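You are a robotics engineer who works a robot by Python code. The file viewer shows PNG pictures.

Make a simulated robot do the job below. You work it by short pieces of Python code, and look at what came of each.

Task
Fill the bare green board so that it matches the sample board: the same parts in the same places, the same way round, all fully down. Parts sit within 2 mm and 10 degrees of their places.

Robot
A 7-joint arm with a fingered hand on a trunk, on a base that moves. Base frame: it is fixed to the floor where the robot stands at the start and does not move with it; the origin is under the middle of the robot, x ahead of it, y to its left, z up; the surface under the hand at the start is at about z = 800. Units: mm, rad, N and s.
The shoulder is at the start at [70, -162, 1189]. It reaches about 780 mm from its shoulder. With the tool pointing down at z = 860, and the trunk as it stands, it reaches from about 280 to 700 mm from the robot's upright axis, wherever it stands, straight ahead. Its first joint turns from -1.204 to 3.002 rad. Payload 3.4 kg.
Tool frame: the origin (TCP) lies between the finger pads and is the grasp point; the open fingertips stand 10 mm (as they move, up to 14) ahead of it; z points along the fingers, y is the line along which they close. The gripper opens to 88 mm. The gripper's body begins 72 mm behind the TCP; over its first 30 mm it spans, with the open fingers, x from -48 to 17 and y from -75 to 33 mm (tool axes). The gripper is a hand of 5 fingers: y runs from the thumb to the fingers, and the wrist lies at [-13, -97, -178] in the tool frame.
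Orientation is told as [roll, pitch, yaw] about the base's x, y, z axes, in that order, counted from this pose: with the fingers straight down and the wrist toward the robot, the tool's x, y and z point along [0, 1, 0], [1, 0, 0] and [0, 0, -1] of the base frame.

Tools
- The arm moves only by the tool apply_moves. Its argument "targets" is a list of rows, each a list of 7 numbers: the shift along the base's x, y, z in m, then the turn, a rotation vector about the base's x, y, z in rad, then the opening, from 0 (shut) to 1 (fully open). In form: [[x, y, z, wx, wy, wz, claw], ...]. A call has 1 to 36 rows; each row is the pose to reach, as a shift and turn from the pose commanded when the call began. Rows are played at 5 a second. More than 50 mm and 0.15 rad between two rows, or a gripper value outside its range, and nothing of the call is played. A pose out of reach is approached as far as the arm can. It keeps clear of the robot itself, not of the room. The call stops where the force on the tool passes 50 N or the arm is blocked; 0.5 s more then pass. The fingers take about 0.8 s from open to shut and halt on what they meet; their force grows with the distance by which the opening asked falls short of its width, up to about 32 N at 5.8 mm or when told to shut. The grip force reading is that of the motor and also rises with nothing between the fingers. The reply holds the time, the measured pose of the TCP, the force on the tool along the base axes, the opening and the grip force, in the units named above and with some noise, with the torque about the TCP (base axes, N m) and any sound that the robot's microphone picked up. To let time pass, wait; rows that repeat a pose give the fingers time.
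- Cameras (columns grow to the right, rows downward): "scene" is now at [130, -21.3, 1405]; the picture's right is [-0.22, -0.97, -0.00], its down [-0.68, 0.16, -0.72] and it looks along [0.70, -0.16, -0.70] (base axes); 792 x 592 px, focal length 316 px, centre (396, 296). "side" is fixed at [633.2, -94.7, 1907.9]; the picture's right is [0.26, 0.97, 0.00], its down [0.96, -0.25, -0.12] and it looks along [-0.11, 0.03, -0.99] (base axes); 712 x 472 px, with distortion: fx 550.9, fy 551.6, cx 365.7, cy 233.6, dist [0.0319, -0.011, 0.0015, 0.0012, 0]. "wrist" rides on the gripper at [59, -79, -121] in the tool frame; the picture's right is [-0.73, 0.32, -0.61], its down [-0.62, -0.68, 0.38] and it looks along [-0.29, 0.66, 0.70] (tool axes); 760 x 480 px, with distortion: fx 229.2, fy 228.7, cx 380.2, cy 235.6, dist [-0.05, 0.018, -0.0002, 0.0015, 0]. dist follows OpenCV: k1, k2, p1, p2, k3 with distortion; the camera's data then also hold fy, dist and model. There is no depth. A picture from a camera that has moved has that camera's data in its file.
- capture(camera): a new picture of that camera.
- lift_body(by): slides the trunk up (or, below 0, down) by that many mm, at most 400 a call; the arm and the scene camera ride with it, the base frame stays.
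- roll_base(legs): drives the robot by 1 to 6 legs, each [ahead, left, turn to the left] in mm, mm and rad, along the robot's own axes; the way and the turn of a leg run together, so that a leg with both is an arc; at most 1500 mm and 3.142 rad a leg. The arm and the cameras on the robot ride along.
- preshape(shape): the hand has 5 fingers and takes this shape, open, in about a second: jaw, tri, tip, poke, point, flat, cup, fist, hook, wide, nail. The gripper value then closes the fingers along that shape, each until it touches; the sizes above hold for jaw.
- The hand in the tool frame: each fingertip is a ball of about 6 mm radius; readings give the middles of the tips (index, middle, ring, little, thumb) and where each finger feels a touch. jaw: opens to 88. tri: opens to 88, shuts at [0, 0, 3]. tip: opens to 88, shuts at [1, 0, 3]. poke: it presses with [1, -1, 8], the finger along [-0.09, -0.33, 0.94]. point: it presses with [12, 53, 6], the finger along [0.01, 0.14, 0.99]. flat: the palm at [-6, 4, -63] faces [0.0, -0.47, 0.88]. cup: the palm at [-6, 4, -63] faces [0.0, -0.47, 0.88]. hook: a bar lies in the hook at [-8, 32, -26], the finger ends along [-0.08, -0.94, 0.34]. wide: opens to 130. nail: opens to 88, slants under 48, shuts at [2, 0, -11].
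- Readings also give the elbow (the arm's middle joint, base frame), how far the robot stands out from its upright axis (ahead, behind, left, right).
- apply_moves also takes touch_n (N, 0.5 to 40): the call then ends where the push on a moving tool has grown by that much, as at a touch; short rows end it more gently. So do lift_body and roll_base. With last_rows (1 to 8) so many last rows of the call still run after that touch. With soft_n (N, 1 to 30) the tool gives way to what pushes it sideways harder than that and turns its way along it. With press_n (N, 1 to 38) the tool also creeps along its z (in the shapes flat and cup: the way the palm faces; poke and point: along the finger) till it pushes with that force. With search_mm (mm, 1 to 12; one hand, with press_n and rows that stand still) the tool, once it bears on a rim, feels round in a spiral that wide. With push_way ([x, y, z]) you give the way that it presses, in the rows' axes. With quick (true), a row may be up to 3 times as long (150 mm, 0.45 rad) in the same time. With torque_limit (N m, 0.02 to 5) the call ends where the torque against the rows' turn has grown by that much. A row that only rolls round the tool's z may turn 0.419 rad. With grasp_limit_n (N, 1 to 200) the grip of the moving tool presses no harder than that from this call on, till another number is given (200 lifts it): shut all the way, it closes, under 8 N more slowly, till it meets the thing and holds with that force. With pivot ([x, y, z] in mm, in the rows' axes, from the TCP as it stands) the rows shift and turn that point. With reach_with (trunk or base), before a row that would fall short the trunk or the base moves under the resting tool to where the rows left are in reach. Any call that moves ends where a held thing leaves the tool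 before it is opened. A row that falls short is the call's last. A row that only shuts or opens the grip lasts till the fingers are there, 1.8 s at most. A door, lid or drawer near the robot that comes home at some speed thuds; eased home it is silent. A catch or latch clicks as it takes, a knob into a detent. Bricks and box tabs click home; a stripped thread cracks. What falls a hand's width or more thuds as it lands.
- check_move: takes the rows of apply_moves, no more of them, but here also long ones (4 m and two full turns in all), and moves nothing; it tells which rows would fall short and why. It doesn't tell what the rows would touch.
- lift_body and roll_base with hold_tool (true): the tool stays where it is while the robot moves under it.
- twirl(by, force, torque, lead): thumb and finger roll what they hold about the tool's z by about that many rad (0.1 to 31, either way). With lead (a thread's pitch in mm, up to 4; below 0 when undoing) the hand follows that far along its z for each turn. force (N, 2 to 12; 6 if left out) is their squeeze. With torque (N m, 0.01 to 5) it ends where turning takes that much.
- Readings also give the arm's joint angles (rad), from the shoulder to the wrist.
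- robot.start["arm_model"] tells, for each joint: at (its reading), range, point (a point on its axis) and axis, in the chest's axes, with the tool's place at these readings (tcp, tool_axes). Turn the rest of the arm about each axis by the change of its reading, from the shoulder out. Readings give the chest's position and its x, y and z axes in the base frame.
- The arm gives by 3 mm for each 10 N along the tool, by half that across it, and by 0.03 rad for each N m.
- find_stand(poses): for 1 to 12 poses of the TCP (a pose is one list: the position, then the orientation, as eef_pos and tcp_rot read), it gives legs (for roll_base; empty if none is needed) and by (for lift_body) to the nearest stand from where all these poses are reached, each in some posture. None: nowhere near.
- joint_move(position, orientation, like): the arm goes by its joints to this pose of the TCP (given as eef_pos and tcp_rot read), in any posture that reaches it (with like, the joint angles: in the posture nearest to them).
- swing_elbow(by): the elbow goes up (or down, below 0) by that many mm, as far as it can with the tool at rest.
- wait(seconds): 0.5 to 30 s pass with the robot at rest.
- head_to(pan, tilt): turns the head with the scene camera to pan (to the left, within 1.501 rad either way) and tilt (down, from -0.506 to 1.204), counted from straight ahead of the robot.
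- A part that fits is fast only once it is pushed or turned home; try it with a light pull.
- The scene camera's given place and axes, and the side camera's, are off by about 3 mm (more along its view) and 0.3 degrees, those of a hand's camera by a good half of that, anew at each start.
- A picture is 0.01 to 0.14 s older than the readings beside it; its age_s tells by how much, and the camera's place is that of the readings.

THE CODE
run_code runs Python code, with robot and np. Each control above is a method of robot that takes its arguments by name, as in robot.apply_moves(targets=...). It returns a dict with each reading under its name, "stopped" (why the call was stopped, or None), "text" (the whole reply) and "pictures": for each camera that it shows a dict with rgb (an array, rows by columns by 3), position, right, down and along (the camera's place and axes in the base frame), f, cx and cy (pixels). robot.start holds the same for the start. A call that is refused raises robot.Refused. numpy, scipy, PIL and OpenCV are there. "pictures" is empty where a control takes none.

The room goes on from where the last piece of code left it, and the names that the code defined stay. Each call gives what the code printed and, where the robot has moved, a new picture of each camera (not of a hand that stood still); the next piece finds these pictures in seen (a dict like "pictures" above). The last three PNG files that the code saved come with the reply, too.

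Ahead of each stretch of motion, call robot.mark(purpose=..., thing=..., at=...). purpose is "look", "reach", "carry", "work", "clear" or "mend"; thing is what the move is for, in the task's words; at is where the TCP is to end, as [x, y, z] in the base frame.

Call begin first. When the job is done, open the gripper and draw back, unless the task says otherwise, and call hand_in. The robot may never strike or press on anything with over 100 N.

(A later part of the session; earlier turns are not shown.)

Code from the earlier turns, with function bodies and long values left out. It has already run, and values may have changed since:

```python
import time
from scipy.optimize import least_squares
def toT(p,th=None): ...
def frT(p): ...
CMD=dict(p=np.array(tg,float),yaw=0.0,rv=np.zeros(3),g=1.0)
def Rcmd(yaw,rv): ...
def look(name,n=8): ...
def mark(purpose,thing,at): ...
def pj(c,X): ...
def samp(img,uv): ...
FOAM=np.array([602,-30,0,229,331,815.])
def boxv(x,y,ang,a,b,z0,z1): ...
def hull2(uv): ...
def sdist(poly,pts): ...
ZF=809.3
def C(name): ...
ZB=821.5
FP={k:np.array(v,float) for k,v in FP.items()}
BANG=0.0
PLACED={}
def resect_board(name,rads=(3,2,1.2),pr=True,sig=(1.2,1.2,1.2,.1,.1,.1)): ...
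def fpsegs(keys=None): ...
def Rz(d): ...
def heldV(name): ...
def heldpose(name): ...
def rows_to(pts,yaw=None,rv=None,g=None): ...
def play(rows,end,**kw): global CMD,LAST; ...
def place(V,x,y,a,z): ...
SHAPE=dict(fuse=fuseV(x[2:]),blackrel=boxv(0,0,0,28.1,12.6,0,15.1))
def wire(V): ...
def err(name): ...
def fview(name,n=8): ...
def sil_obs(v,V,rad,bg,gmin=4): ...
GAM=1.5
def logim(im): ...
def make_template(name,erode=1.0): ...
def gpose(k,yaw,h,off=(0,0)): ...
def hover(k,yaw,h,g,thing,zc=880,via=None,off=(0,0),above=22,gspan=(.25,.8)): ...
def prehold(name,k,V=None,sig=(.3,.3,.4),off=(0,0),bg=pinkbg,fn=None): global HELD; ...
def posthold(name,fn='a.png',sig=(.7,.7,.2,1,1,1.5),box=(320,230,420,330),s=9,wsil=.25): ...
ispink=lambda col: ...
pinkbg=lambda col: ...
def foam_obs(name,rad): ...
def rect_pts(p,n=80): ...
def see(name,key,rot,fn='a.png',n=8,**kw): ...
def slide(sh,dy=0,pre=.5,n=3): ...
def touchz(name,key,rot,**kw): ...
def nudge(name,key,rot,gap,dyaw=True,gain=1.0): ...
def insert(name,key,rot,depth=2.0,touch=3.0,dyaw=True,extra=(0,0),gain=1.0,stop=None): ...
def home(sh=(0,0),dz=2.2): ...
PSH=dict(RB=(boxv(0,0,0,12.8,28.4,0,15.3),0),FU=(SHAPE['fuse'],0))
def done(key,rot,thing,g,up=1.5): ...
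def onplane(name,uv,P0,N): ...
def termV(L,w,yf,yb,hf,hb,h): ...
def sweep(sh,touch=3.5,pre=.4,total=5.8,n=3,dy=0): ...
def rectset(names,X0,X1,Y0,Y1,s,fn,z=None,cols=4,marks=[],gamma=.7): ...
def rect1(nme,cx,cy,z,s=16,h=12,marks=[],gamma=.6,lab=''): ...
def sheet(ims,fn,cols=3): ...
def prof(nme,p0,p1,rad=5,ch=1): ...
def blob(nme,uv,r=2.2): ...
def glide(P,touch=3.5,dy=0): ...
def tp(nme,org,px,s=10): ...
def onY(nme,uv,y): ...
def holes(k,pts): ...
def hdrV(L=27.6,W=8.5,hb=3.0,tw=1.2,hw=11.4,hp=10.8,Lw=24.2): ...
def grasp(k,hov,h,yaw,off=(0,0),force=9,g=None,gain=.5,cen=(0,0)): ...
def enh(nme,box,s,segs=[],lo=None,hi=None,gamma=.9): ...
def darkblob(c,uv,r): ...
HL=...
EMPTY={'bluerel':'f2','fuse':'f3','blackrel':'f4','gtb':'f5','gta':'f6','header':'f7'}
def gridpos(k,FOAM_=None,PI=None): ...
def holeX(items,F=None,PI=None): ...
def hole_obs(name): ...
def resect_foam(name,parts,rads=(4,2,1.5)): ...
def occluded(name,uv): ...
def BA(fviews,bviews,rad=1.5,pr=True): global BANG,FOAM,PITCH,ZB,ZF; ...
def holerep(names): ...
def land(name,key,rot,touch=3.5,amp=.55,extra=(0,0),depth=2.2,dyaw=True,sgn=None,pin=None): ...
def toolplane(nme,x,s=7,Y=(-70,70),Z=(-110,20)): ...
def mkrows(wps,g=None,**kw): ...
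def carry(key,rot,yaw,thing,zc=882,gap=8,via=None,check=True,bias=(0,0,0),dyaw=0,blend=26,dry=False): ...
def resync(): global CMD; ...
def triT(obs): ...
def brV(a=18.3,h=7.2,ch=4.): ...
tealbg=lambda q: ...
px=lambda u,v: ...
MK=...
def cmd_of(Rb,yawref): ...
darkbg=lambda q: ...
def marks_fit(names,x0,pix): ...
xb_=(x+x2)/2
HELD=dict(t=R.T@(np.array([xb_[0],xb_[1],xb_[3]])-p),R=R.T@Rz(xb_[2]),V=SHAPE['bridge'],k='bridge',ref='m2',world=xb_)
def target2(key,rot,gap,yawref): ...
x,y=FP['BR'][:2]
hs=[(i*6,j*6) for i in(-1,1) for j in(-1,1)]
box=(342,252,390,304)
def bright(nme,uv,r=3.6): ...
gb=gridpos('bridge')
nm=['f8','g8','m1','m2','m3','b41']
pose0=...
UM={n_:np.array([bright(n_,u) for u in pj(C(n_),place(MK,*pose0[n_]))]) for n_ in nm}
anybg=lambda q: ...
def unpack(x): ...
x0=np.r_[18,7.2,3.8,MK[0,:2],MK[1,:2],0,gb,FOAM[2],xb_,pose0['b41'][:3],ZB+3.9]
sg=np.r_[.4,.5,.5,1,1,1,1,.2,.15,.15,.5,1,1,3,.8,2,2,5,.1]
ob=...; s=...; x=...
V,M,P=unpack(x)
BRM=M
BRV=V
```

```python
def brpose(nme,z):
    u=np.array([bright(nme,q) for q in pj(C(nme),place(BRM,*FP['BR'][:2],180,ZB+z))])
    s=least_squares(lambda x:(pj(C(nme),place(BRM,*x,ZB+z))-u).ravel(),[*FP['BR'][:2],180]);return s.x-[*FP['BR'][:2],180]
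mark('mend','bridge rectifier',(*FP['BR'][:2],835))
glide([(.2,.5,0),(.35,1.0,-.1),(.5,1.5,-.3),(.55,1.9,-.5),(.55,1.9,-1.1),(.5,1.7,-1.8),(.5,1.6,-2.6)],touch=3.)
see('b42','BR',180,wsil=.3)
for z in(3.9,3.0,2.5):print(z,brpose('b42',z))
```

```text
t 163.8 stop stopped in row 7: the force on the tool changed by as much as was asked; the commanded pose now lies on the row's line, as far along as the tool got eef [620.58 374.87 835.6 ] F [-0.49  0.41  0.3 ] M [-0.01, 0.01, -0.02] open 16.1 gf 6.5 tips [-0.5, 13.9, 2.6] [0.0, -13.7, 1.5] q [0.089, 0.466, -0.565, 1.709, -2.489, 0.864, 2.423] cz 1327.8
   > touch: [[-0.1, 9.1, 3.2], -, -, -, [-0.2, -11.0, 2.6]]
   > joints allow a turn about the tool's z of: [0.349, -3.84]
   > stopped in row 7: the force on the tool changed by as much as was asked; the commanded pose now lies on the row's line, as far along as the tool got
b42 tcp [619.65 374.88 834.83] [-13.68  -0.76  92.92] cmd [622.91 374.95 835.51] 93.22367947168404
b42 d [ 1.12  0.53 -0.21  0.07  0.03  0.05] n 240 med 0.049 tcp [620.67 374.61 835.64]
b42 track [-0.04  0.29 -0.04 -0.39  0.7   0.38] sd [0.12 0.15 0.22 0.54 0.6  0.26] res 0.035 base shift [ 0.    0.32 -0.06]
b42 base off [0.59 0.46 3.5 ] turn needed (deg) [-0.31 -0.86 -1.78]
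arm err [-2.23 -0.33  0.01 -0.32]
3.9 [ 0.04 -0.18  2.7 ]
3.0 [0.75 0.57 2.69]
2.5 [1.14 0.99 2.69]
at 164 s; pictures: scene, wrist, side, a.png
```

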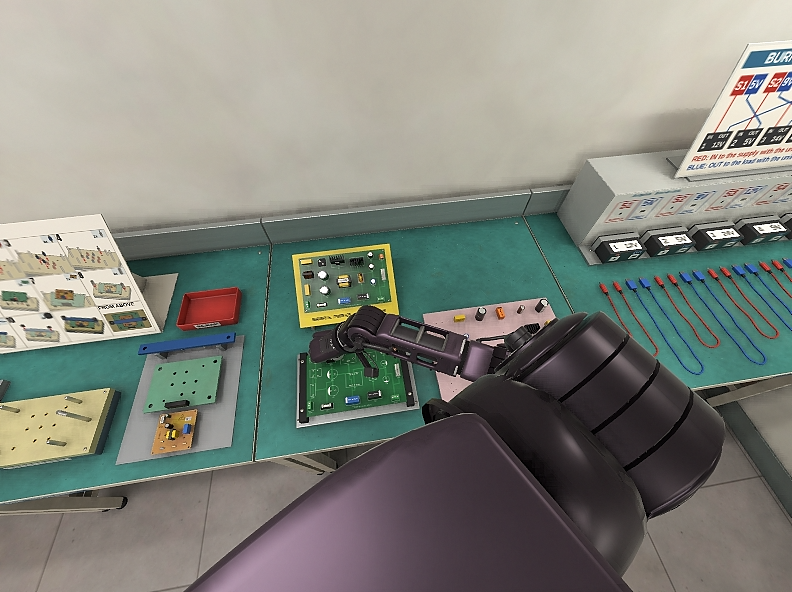

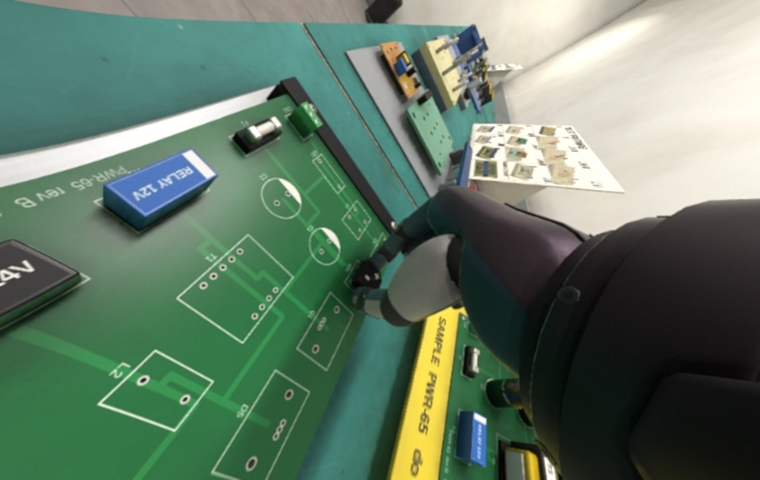

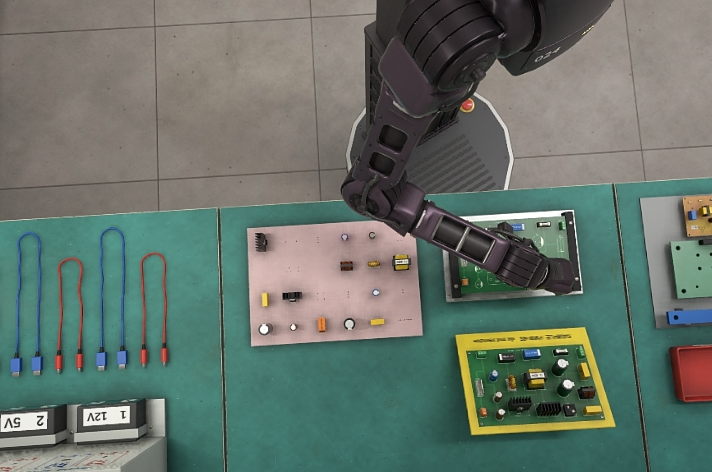

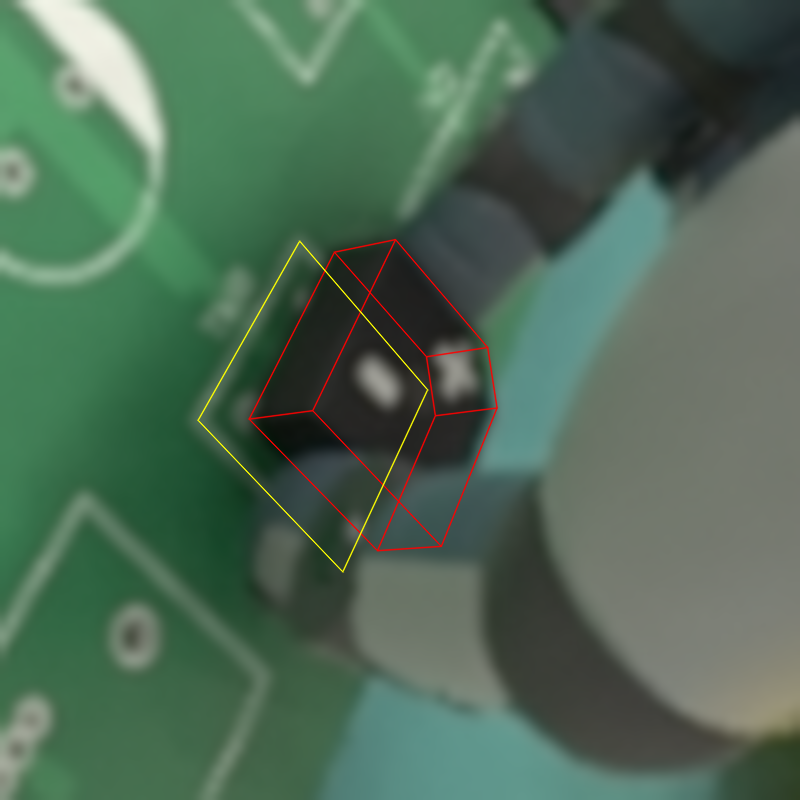

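```python
mark('clear','bridge rectifier',(*FP['BR'][:2],836))
a=toT(CMD['p']);r=play(*rows_to([a],g=.29))
c=look('b43',8);c['placed']=dict(PLACED);c['held']=place(BRV,*FP['BR'][:2],180,ZB);resect_board('b43')
for z in(3.9,2.,0):print(z,brpose('b43',z))
sheet([enh('b43',(336,250,392,310),11,wire(place(BRV,*FP['BR'][:2],180,ZB))+[(q,(255,255,0)) for q in fpsegs(['BR'])],lo=5,hi=130,gamma=.7),enh('b43',(336,250,392,310),11,lo=5,hi=130,gamma=.7)],'a.png',2)
```

```text
t 164.9 stop None eef [619.11 375.08 834.6 ] F [ 0.04 -0.2   0.6 ] M [0.02, -0.01, 0.02] open 24.0 gf 0.0 tips [0.3, 17.3, 3.0] [-1.4, -18.1, 2.4] q [0.089, 0.466, -0.565, 1.709, -2.489, 0.864, 2.423] cz 1327.8
   > mean force: [-0.03, 0.01, 0.58]
   > touch: [-, -, -, -, [1.8, -21.5, 9.7]]
   > joints allow a turn about the tool's z of: [0.349, -3.84]
b43 tcp [619.23 375.4  834.88] [-13.68  -0.8   92.93] cmd [622.91 374.95 835.63] 93.22367947168404
b43 d [ 1.06  0.53 -0.18  0.06  0.01  0.06] n 230 med 0.047 tcp [620.22 375.16 835.65]
3.9 [-2.52 -2.79 -0.37]
2.0 [-1.06 -1.26 -0.4 ]
0 [ 0.48  0.34 -0.43]
at 165 s; pictures: scene, wrist, side, a.png
```

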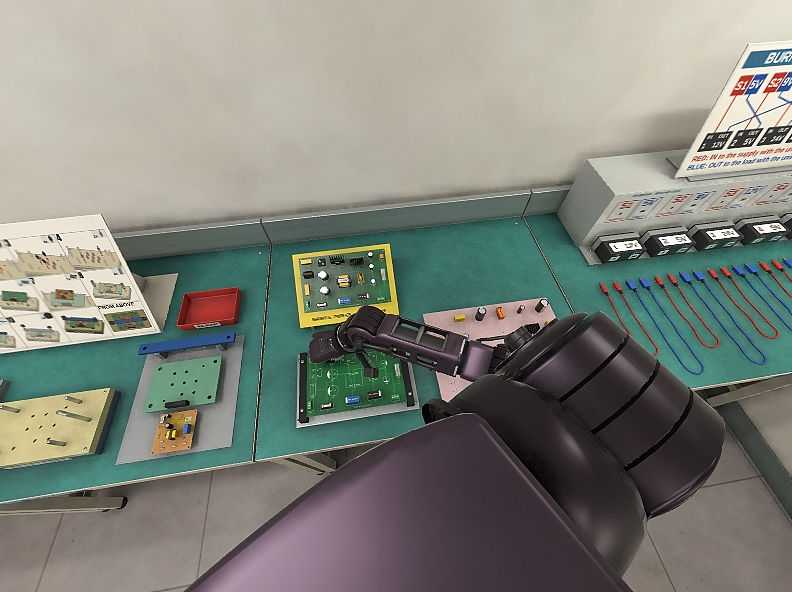

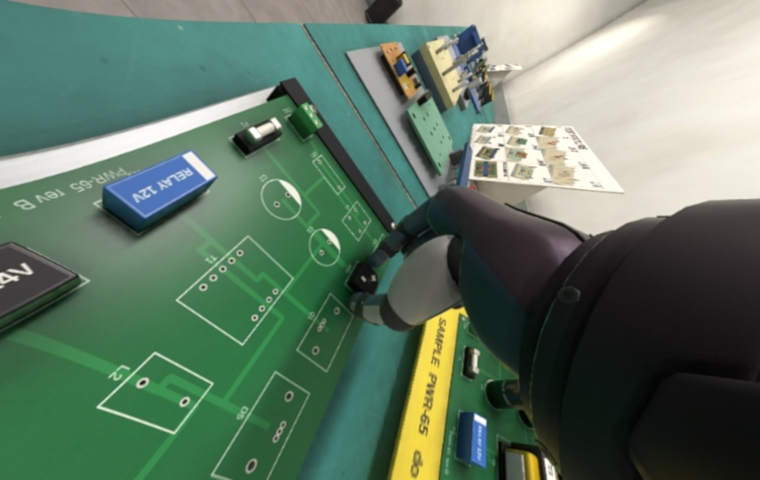

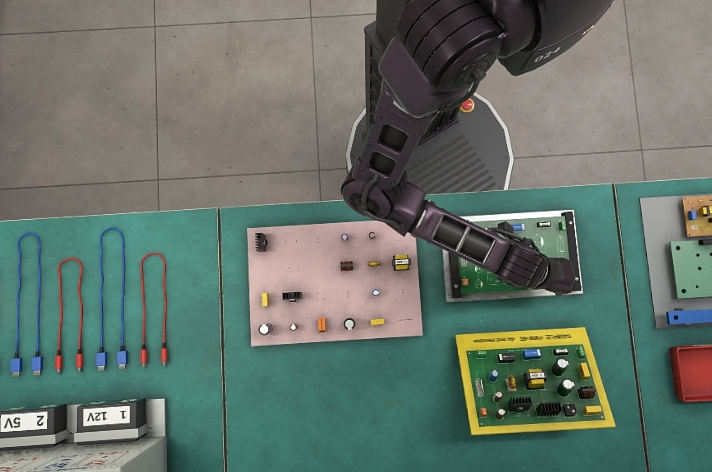

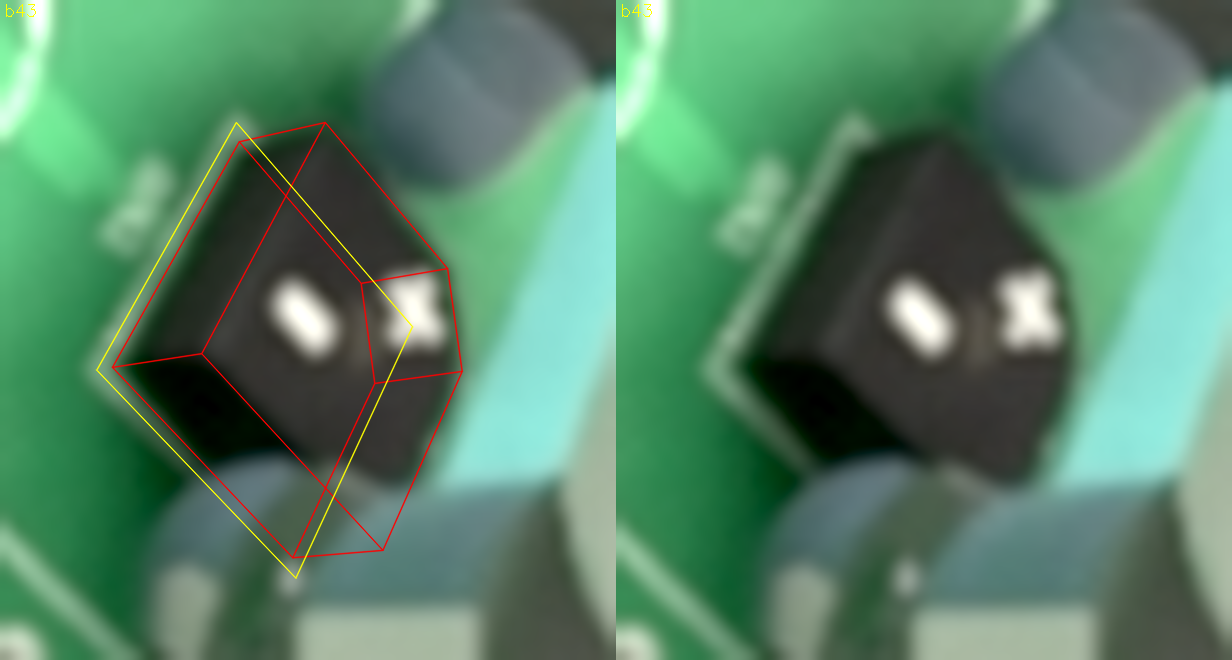

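```python
PSH['BR']=(BRV,180);PLACED['BR']=place(BRV,*FP['BR'][:2],180+BANG,ZB)
def hover(k,yaw,h,g,thing,zc=880,via=None,off=(0,0),above=22,gspan=(.25,.8),dry=False,blend=25):
    T=gpose(k,yaw,h,off);a=toT(CMD['p'])
    wps=[(a[0],a[1],zc,CMD['yaw'])]+(via or [])+[(T[0],T[1],max(zc,T[2]+above+18),T[3]),T+[0,0,above,0]]
    rows,end=mkrows(wps,g,blend=blend,gspan=gspan,rv=np.zeros(3))
    if dry:return rows
    t=robot.check_move(targets=rows)['text'].split('\n')[0];print(len(rows),t)
    if 'every row' not in t:return None
    mark('reach',thing,T);return play(rows,end)
SHAPE['xa']=boxv(0,0,0,9.5,25.3,0,18.6);SHAPE['xb']=boxv(0,0,0,25.3,9.5,0,18.6)
r=hover('xa',90,19.5,.39,'yellow box capacitor',zc=876,above=20)
if r:
    fview('f9');prehold('f9','xa',sig=(.1,.1,.2),fn='a.png')
```

```text
12 every row is in reach
t 167.7 stop None eef [681.81  48.03 847.8 ] F [ 0.47  0.2  -0.1 ] M [-0.03, -0.01, -0.02] open 33.8 gf 0.1 tips [0.4, 22.9, 2.7] [0.5, -22.7, 1.7] q [-0.222, 1.014, -0.136, 1.29, -1.299, 1.016, 1.496] cz 1326.8
   > joints allow a turn about the tool's z of: [0.698, -4.014]
f9 tcp [682.44  47.56 846.84] [ 0.13 -0.13 90.38] cmd [684.49  47.29 850.03] 90.18792474200016
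f9 d [ 1.18  0.45 -0.84 -0.12 -0.05 -0.15] tcp [683.2   47.36 848.08] edges 107 board 156 holes 10 0.06 sil 4 sd z 0.12
    f9:87/0.14
off grid [-0.07  0.11 -0.  ]
at 168 s; pictures: scene, wrist, side, a.png
```

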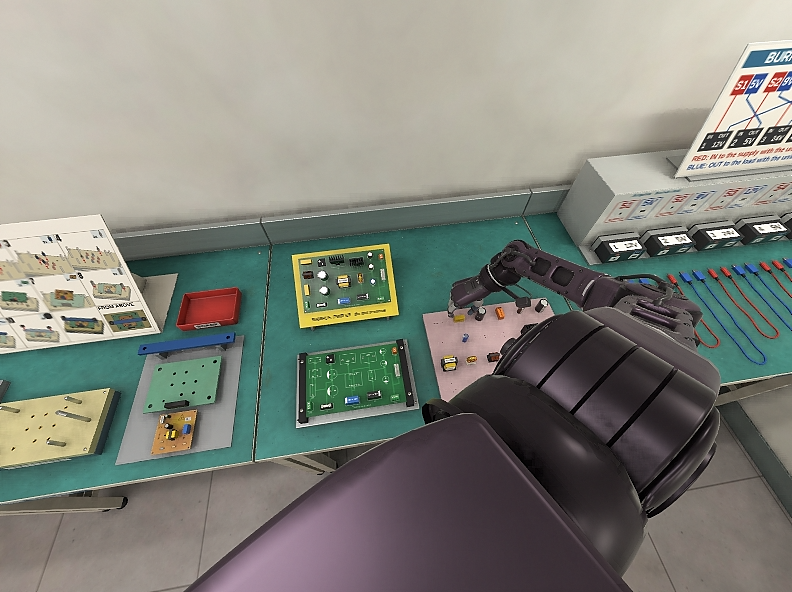

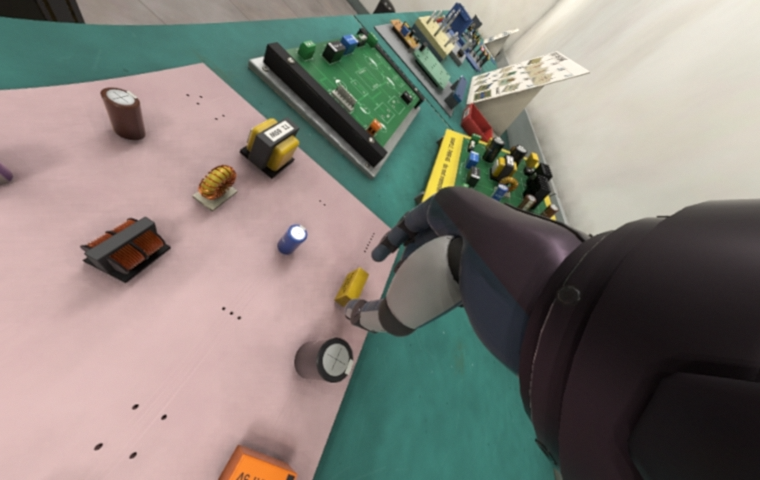

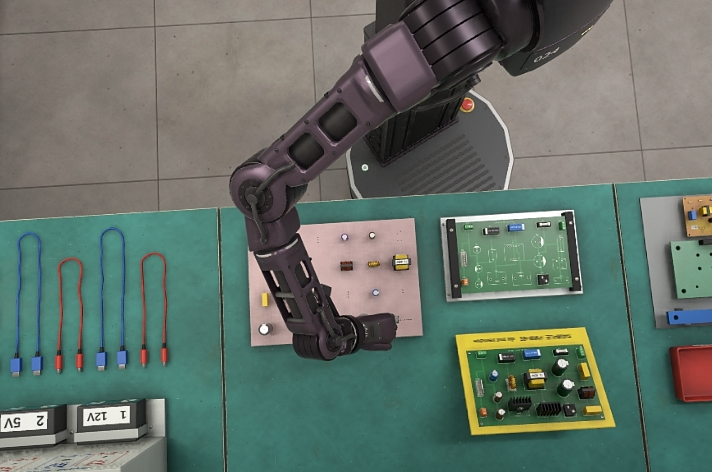

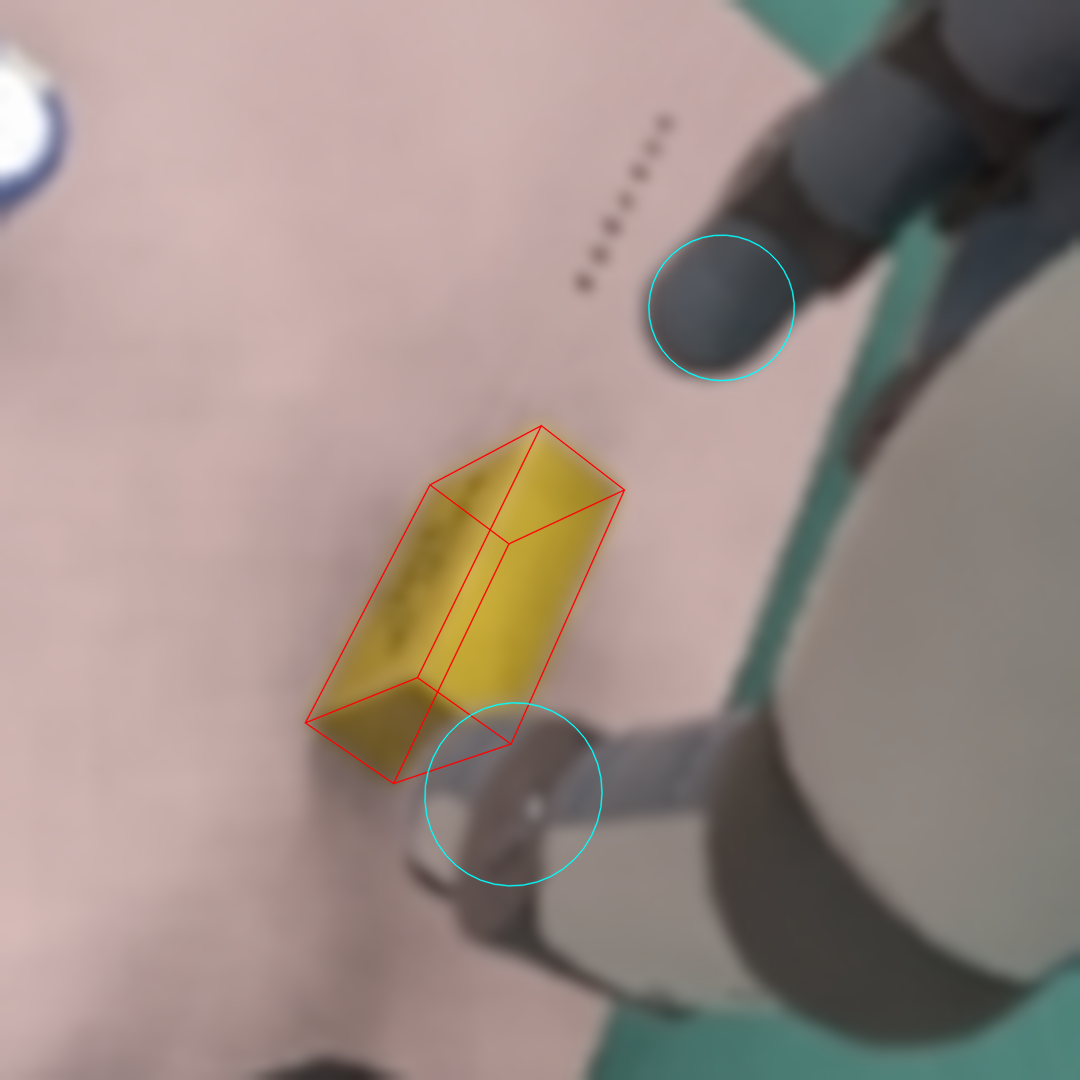

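```python
def grasp2(k,hov,h,yaw,off=(0,0),force=9,g=None,gain=.5,cen=(0,0),touch=2.):
    T=gpose(k,yaw,h,off);T[:2]+=HELD['world'][:2]-gridpos(k)-cen;e=err(hov);a=T-gain*e;print('hover err',e,'aim',a)
    rows,end=mkrows([a],g,step=5.5,gspan=(0,.3))
    t=robot.check_move(targets=rows)['text'].split('\n')[0]
    if 'every row' not in t:print(t);return None
    r=play(rows,end,touch_n=touch)
    if r['stopped']:return None
    rows,end=rows_to([toT(CMD['p'])],g=0.);return play(rows,end,grasp_limit_n=force)
EMPTY['bridge']='f9';HL['bridge']=[(i*6,j*6) for i in(-1,1) for j in(-1,1)]
r=grasp2('xa','f9',19.8,90,off=(0,.5),force=8,g=.345)
fview('h9')
if r:posthold('h9')
```

```text
hover err [-1.3   0.07 -1.95  0.15] aim [685.08  47.86 831.3   90.11]
t 169.3 stop None eef [682.87  48.34 830.4 ] F [0.25 0.25 0.9 ] M [-0.03, 0.02, 0.0] open 30.9 gf 0.2 tips [0.0, 20.8, 2.6] [-0.2, -20.4, 2.2] q [-0.168, 0.97, -0.171, 1.211, -1.316, 1.023, 1.449] cz 1326.8
   > joints allow a turn about the tool's z of: [0.698, -4.014]
t 170.4 stop None eef [683.06  48.38 830.6 ] F [ 0.02 -0.1   0.  ] M [0.0, 0.0, 0.02] open 24.8 gf 8.1 tips [1.0, 15.9, 3.3] [-0.5, -18.1, 1.5] q [-0.168, 0.97, -0.171, 1.211, -1.316, 1.023, 1.449] cz 1326.8
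   > mean force: [-0.06, 0.18, -0.11]
   > touch: [[0.2, 11.7, 2.8], -, -, -, [-0.3, -12.5, 1.4]]
   > joints allow a turn about the tool's z of: [0.698, -4.014]
h9 tcp [683.02  48.   829.9 ] [ 0.22 -0.01 90.32] cmd [685.08  47.86 831.3 ] 90.11463611902896
h9 d [ 0.15  0.5   0.15 -0.03 -0.07  0.02] tcp [683.58  47.94 829.82] edges 96 board 157 holes 12 0.08 sil 4 sd z 0.08
h9 track [ 0.49 -0.68  0.06 -0.36 -0.9   1.36] sd [0.1  0.17 0.19 0.72 0.49 0.45] res 0.041 base shift [ 0.24 -0.61  0.05]
in tool [-0.37  0.02 19.34]
at 170 s; pictures: scene, wrist, side, a.png
```

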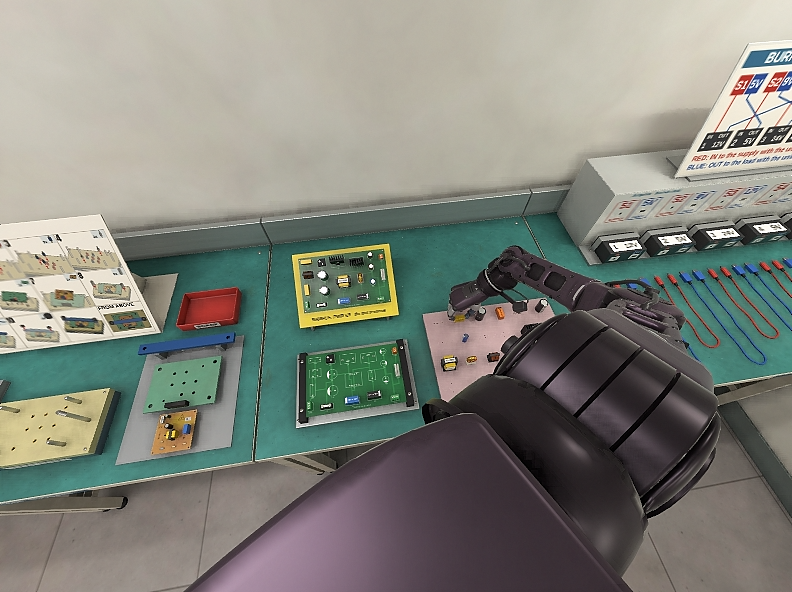

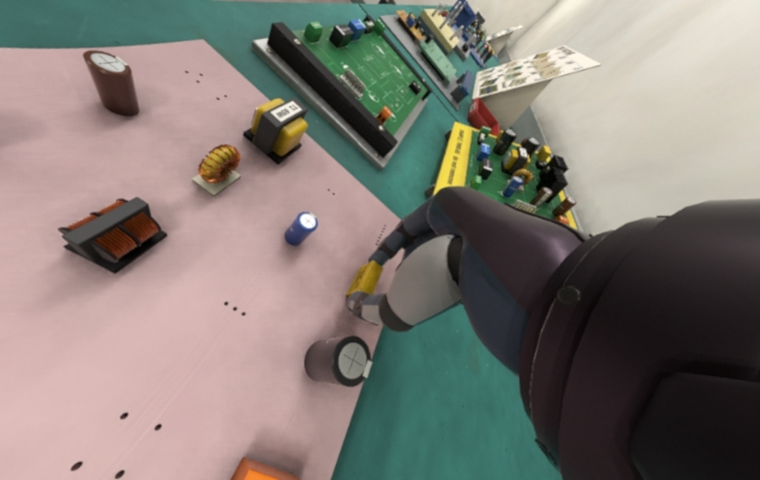

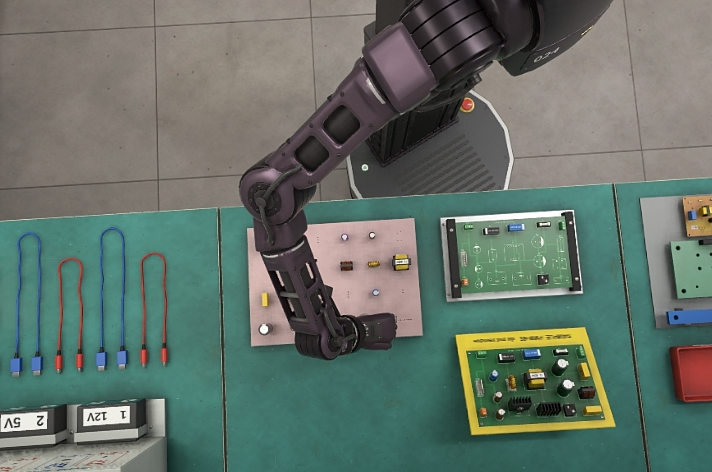

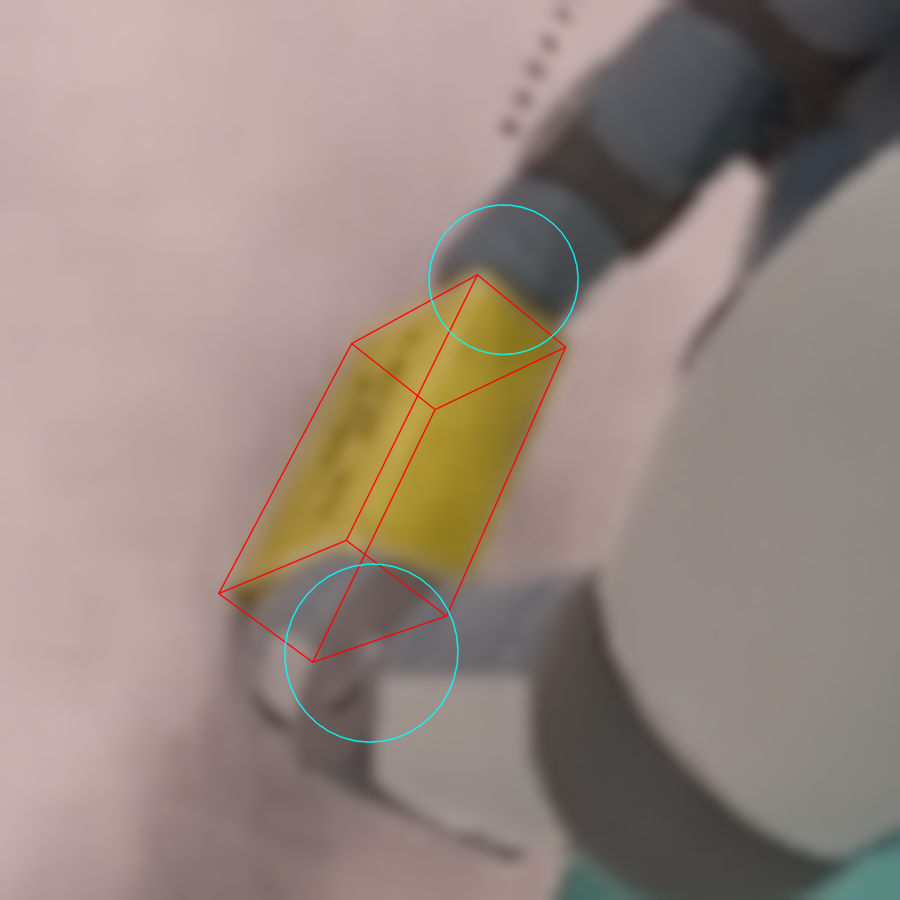

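```python
EMPTY['xa']='f10';HL['xa']=[(0,11.25),(0,-11.25)];HL['xb']=[(11.25,0),(-11.25,0)]
r=carry('X1',0,90,'yellow box capacitor',gap=6.8,zc=880)
if r: see('b44','X1',0,wsil=0.35)
```

```text
15 every row is in reach
t 173.7 stop None eef [623.37 410.91 851.7 ] F [0.18 0.14 0.1 ] M [0.0, 0.0, -0.01] open 24.8 gf 7.9 tips [1.0, 15.9, 3.3] [-0.5, -18.1, 1.5] q [0.305, 0.436, -0.665, 1.555, -2.25, 0.998, 2.52] cz 1328.2
   > touch: [[0.3, 11.4, 2.9], -, -, -, [0.0, -13.9, 2.3]]
   > joints allow a turn about the tool's z of: [0.524, -5.061]
b44 tcp [622.82 411.13 849.85] [ 0.56 -0.02 91.4 ] cmd [624.48 410.58 850.37] 91.65613161507747
b44 d [ 1.2   0.3  -0.38 -0.01  0.01  0.11] n 185 med 0.052 tcp [623.8  411.1  850.74]
b44 track [ 0.06  0.43  0.06  0.83  0.17 -0.98] sd [0.11 0.17 0.24 0.73 0.39 0.42] res 0.027 base shift [0.1  0.22 0.06]
b44 base off [-0.96  0.73  7.11] turn needed (deg) [ 0.55  0.41 -0.82]
arm err [-0.68  0.52  0.37 -0.17]
at 174 s; pictures: scene, wrist, side, a.png
```

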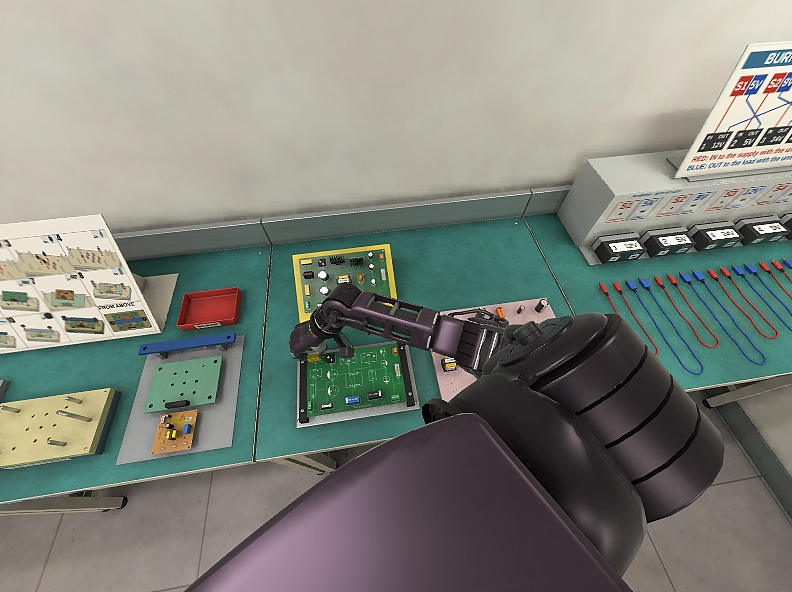

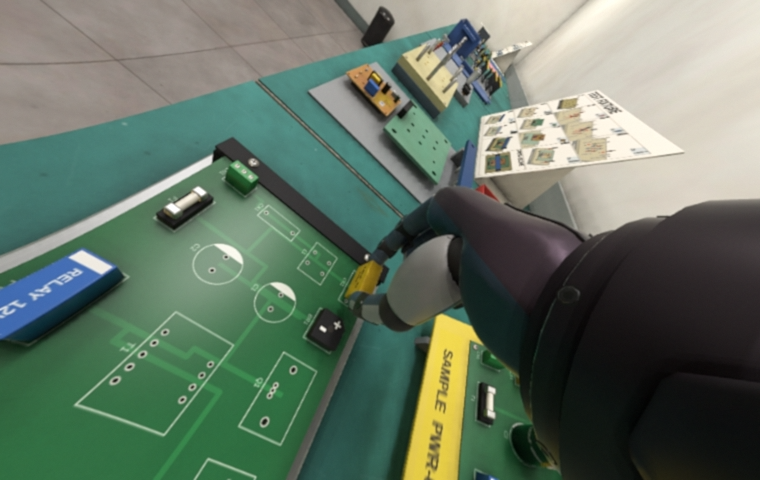

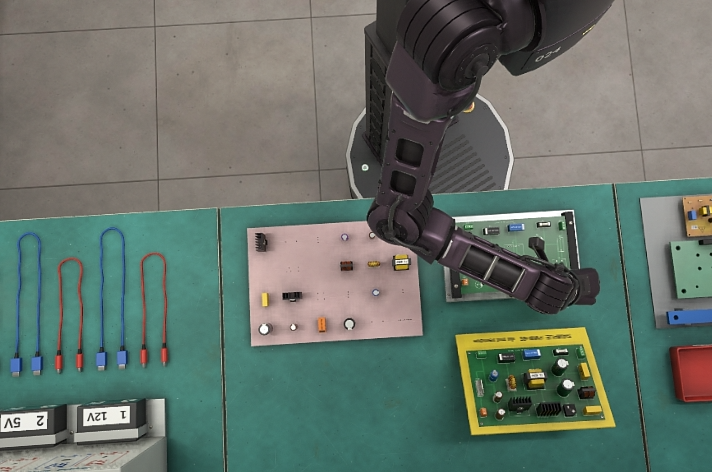

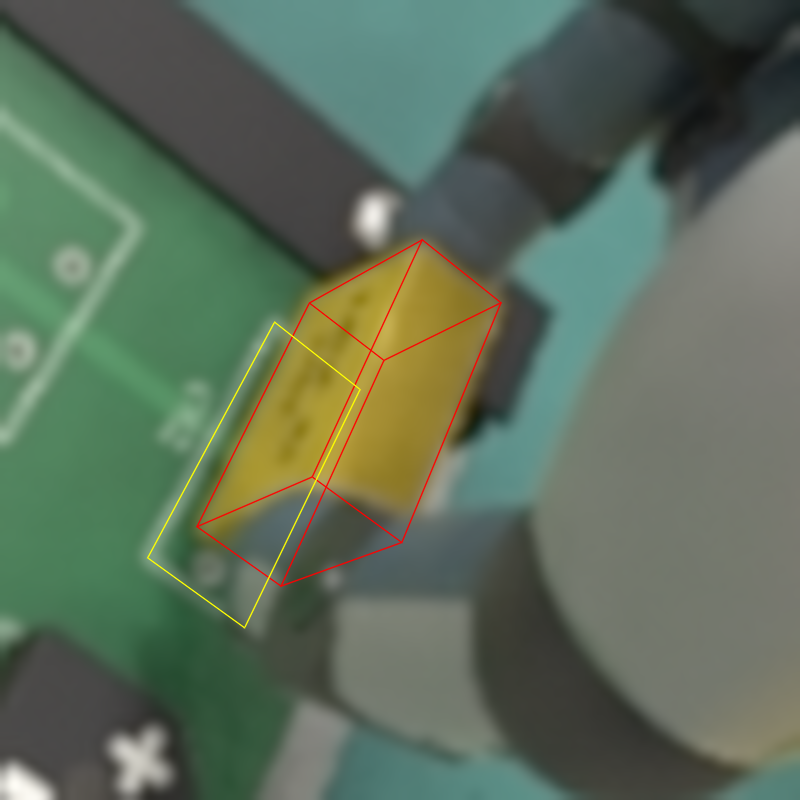

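```python
print('bridge',[ (z,brpose('b44',z)) for z in(0,.5)])
make_template('b44')
mark('work','yellow box capacitor',(*FP['X1'][:2],843))
land('b44','X1',0,touch=3.5)
see('b45','X1',0,wsil=0.35)
```

```text
bridge [(0, array([ 0.19,  0.18, -0.06])), (0.5, array([ 0.  ,  0.02, -0.08]))]
pins off [-0.94  0.7   7.11] dyaw -0.82 shift [ 0.93 -0.7 ] sweep dir [ 0.03 -1.  ]
t 176.6 stop stopped in row 12: the force on the tool changed by as much as was asked; the commanded pose now lies on the row's line, as far along as the tool got eef [623.21 410.17 843.1 ] F [ 0.92 -0.02  1.9 ] M [0.02, 0.01, -0.02] open 24.8 gf 8.2 tips [0.1, 15.7, 3.9] [1.1, -17.0, 1.8] q [0.297, 0.429, -0.663, 1.531, -2.251, 0.976, 2.506] cz 1328.2
   > touch: [[-0.5, 12.8, 2.9], -, -, -, [1.2, -13.2, 2.4]]
   > joints allow a turn about the tool's z of: [0.524, -1.92]
   > stopped in row 12: the force on the tool changed by as much as was asked; the commanded pose now lies on the row's line, as far along as the tool got
b45 tcp [623.6  410.17 842.78] [ 0.47 -0.12 91.01] cmd [625.42 409.76 842.53] 90.83710090481381
b45 d [0.02 0.07 0.09 0.03 0.01 0.  ] n 181 med 0.052 tcp [623.71 410.11 842.66]
b45 track [-0.58  0.48 -0.06 -0.13 -0.39  1.22] sd [0.11 0.18 0.24 0.83 0.45 0.46] res 0.029 base shift [-0.69  0.51 -0.06]
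b45 base off [-0.36  0.3  -0.91] turn needed (deg) [0.32 0.81 0.89]
arm err [-1.71  0.35 -0.13  0.16]
at 177 s; pictures: scene, wrist, side, a.png
```

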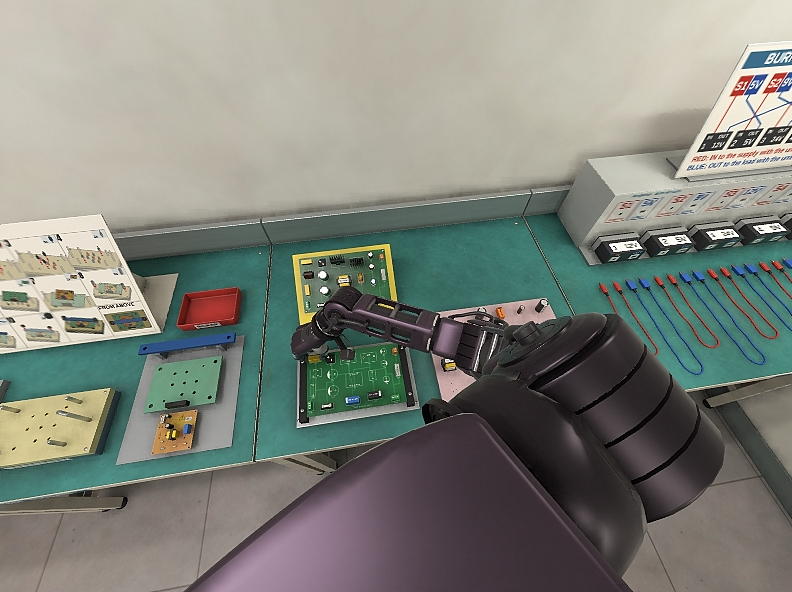

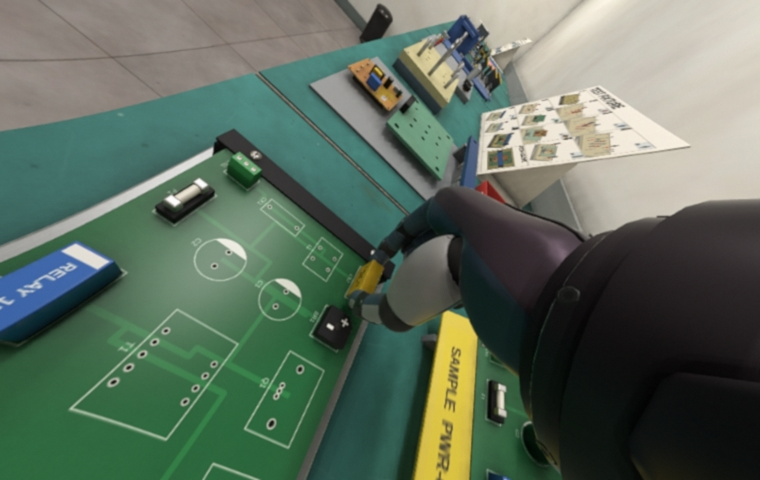

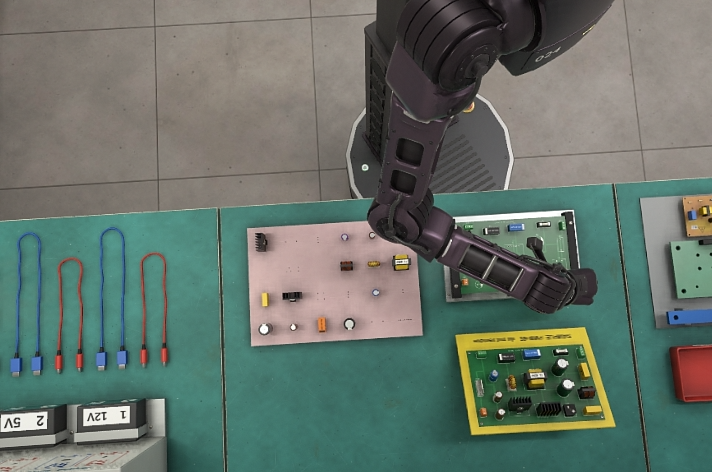

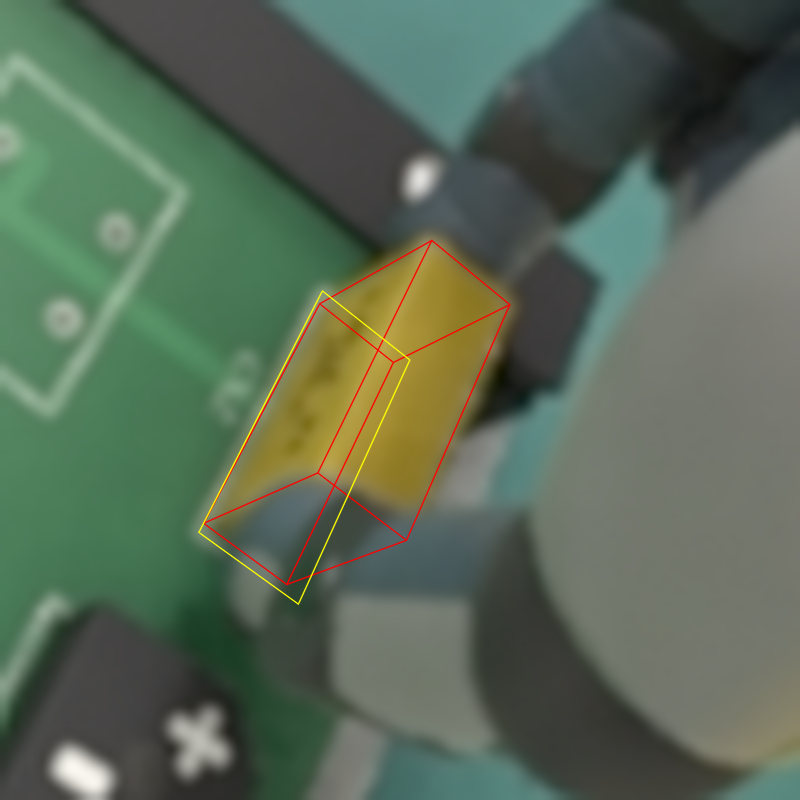

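```python
done('X1',0,'yellow box capacitor',.36,up=1.5)
def ck(rows):
    return robot.check_move(targets=rows)['text'].split('\n')[0]
for yaw,g in((0,.39),(-90,.22)):
    rows=hover('xb',yaw,19.5,g,'',zc=880,above=20,dry=True);print(yaw,len(rows),ck(rows))
    rows=hover('xb',yaw,19.5,g,'',zc=880,above=20,dry=True,via=[(620,100,880,85)]);print(yaw,'via',len(rows),ck(rows))
    rows=hover('xb',yaw,19.5,g,'',zc=880,above=20,dry=True,via=[(620,0,880,80)]);print(yaw,'via2',len(rows),ck(rows))
```

```text
t 177.3 stop None eef [623.72 409.15 843.2 ] F [0.49 0.1  0.2 ] M [0.01, -0.01, 0.01] open 28.9 gf 0.2 tips [-0.1, 18.9, 2.7] [0.6, -19.4, 2.3] q [0.298, 0.431, -0.663, 1.534, -2.251, 0.981, 2.51] cz 1328.1
   > joints allow a turn about the tool's z of: [0.524, -2.094]
0 17 every row is in reach
0 via 22 every row is in reach
0 via2 23 every row is in reach
-90 27 would fall short: row 11, 12, 13, 14, 15, 16, 17, 18, 19, 20, 21, 22, 23, 24, 25, 26, 27 (row 11: joint 5, 7 at its end (1 is at the shoulder); short by 22.0 mm and 0.14 rad; another posture of the arm reaches the last pose; with reach_with the robot looks for a place from which the rows are in reach)
-90 via 33 would fall short: row 24, 25, 26, 27, 28, 29, 30, 31, 32, 33 (row 24: joint 5, 7 at its end (1 is at the shoulder); short by 10.0 mm and 0.14 rad; another posture of the arm reaches the last pose; with reach_with the robot looks for a place from which the rows are in reach)
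-90 via2 35 would fall short: row 26, 27, 28, 29, 30, 31, 32, 33, 34, 35 (row 26: joint 5, 7 at its end (1 is at the shoulder); short by 3.0 mm and 0.07 rad; another posture of the arm reaches the last pose; with reach_with the robot looks for a place from which the rows are in reach)
at 177 s; pictures: scene, wrist, side
```

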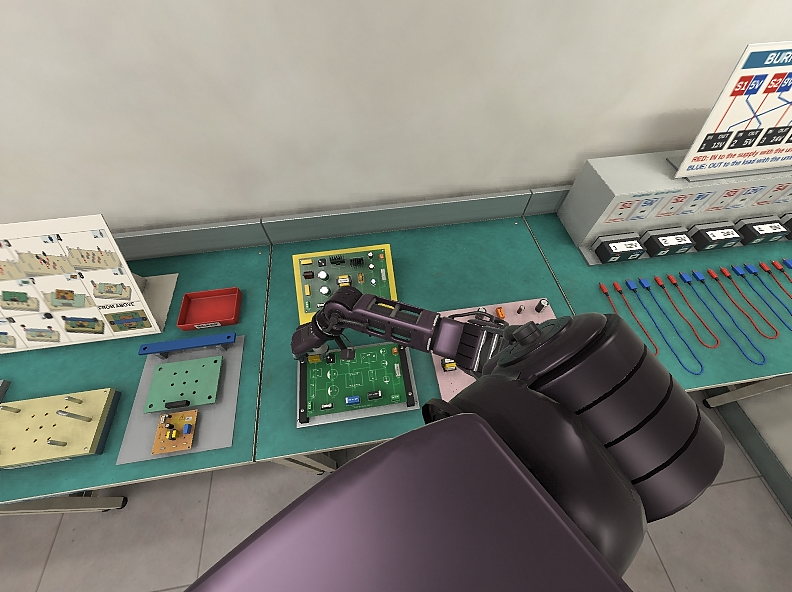

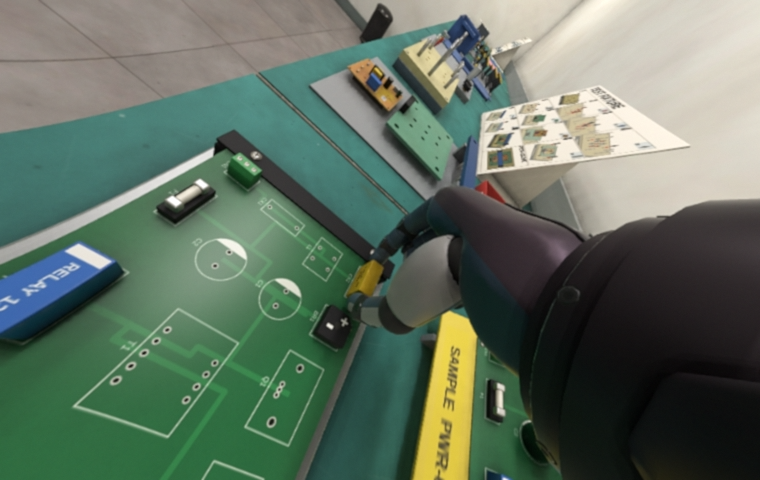

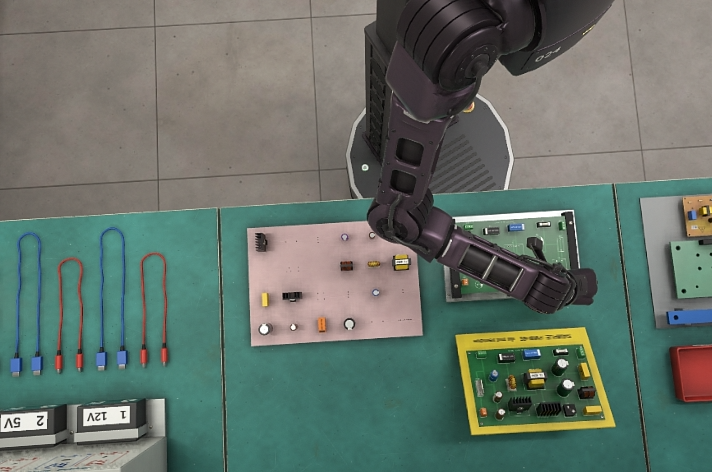

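```python
def longrows(wps):
    R0=Rcmd(CMD['yaw'],CMD['rv']);rows=[]
    for w in wps:
        dy=np.radians(w[3]-CMD['yaw']);rows.append([*map(float,(frT(np.array(w[:3],float))-CMD['p'])/1000),0.,0.,float(dy),.3])
    return rows
def extra_rows(rows,wps):
    return rows+longrows(wps)
gx=gridpos('xb');out=[]
t0_=time.time()
for Yv in (250,150,50,-50,-120):
  for Xv in (600,660,700):
    for yv in (10,30,50,70):
        if (yv,Yv) in((10,250),):continue
        rows=hover('xb',0,19.5,.39,'',zc=880,above=20,dry=True,via=[(Xv,Yv,880,yv)])
        t=ck(rows+longrows([(*gx,860,-70)]))
        ok='every row' in t
        if ok:out.append((len(rows),Xv,Yv,yv))
print(sorted(out),time.time()-t0_)
```

```text
[(19, 600, 50, 10), (19, 700, 150, 30)] 14.64951491355896
at 177 s; pictures: scene, wrist, side
```

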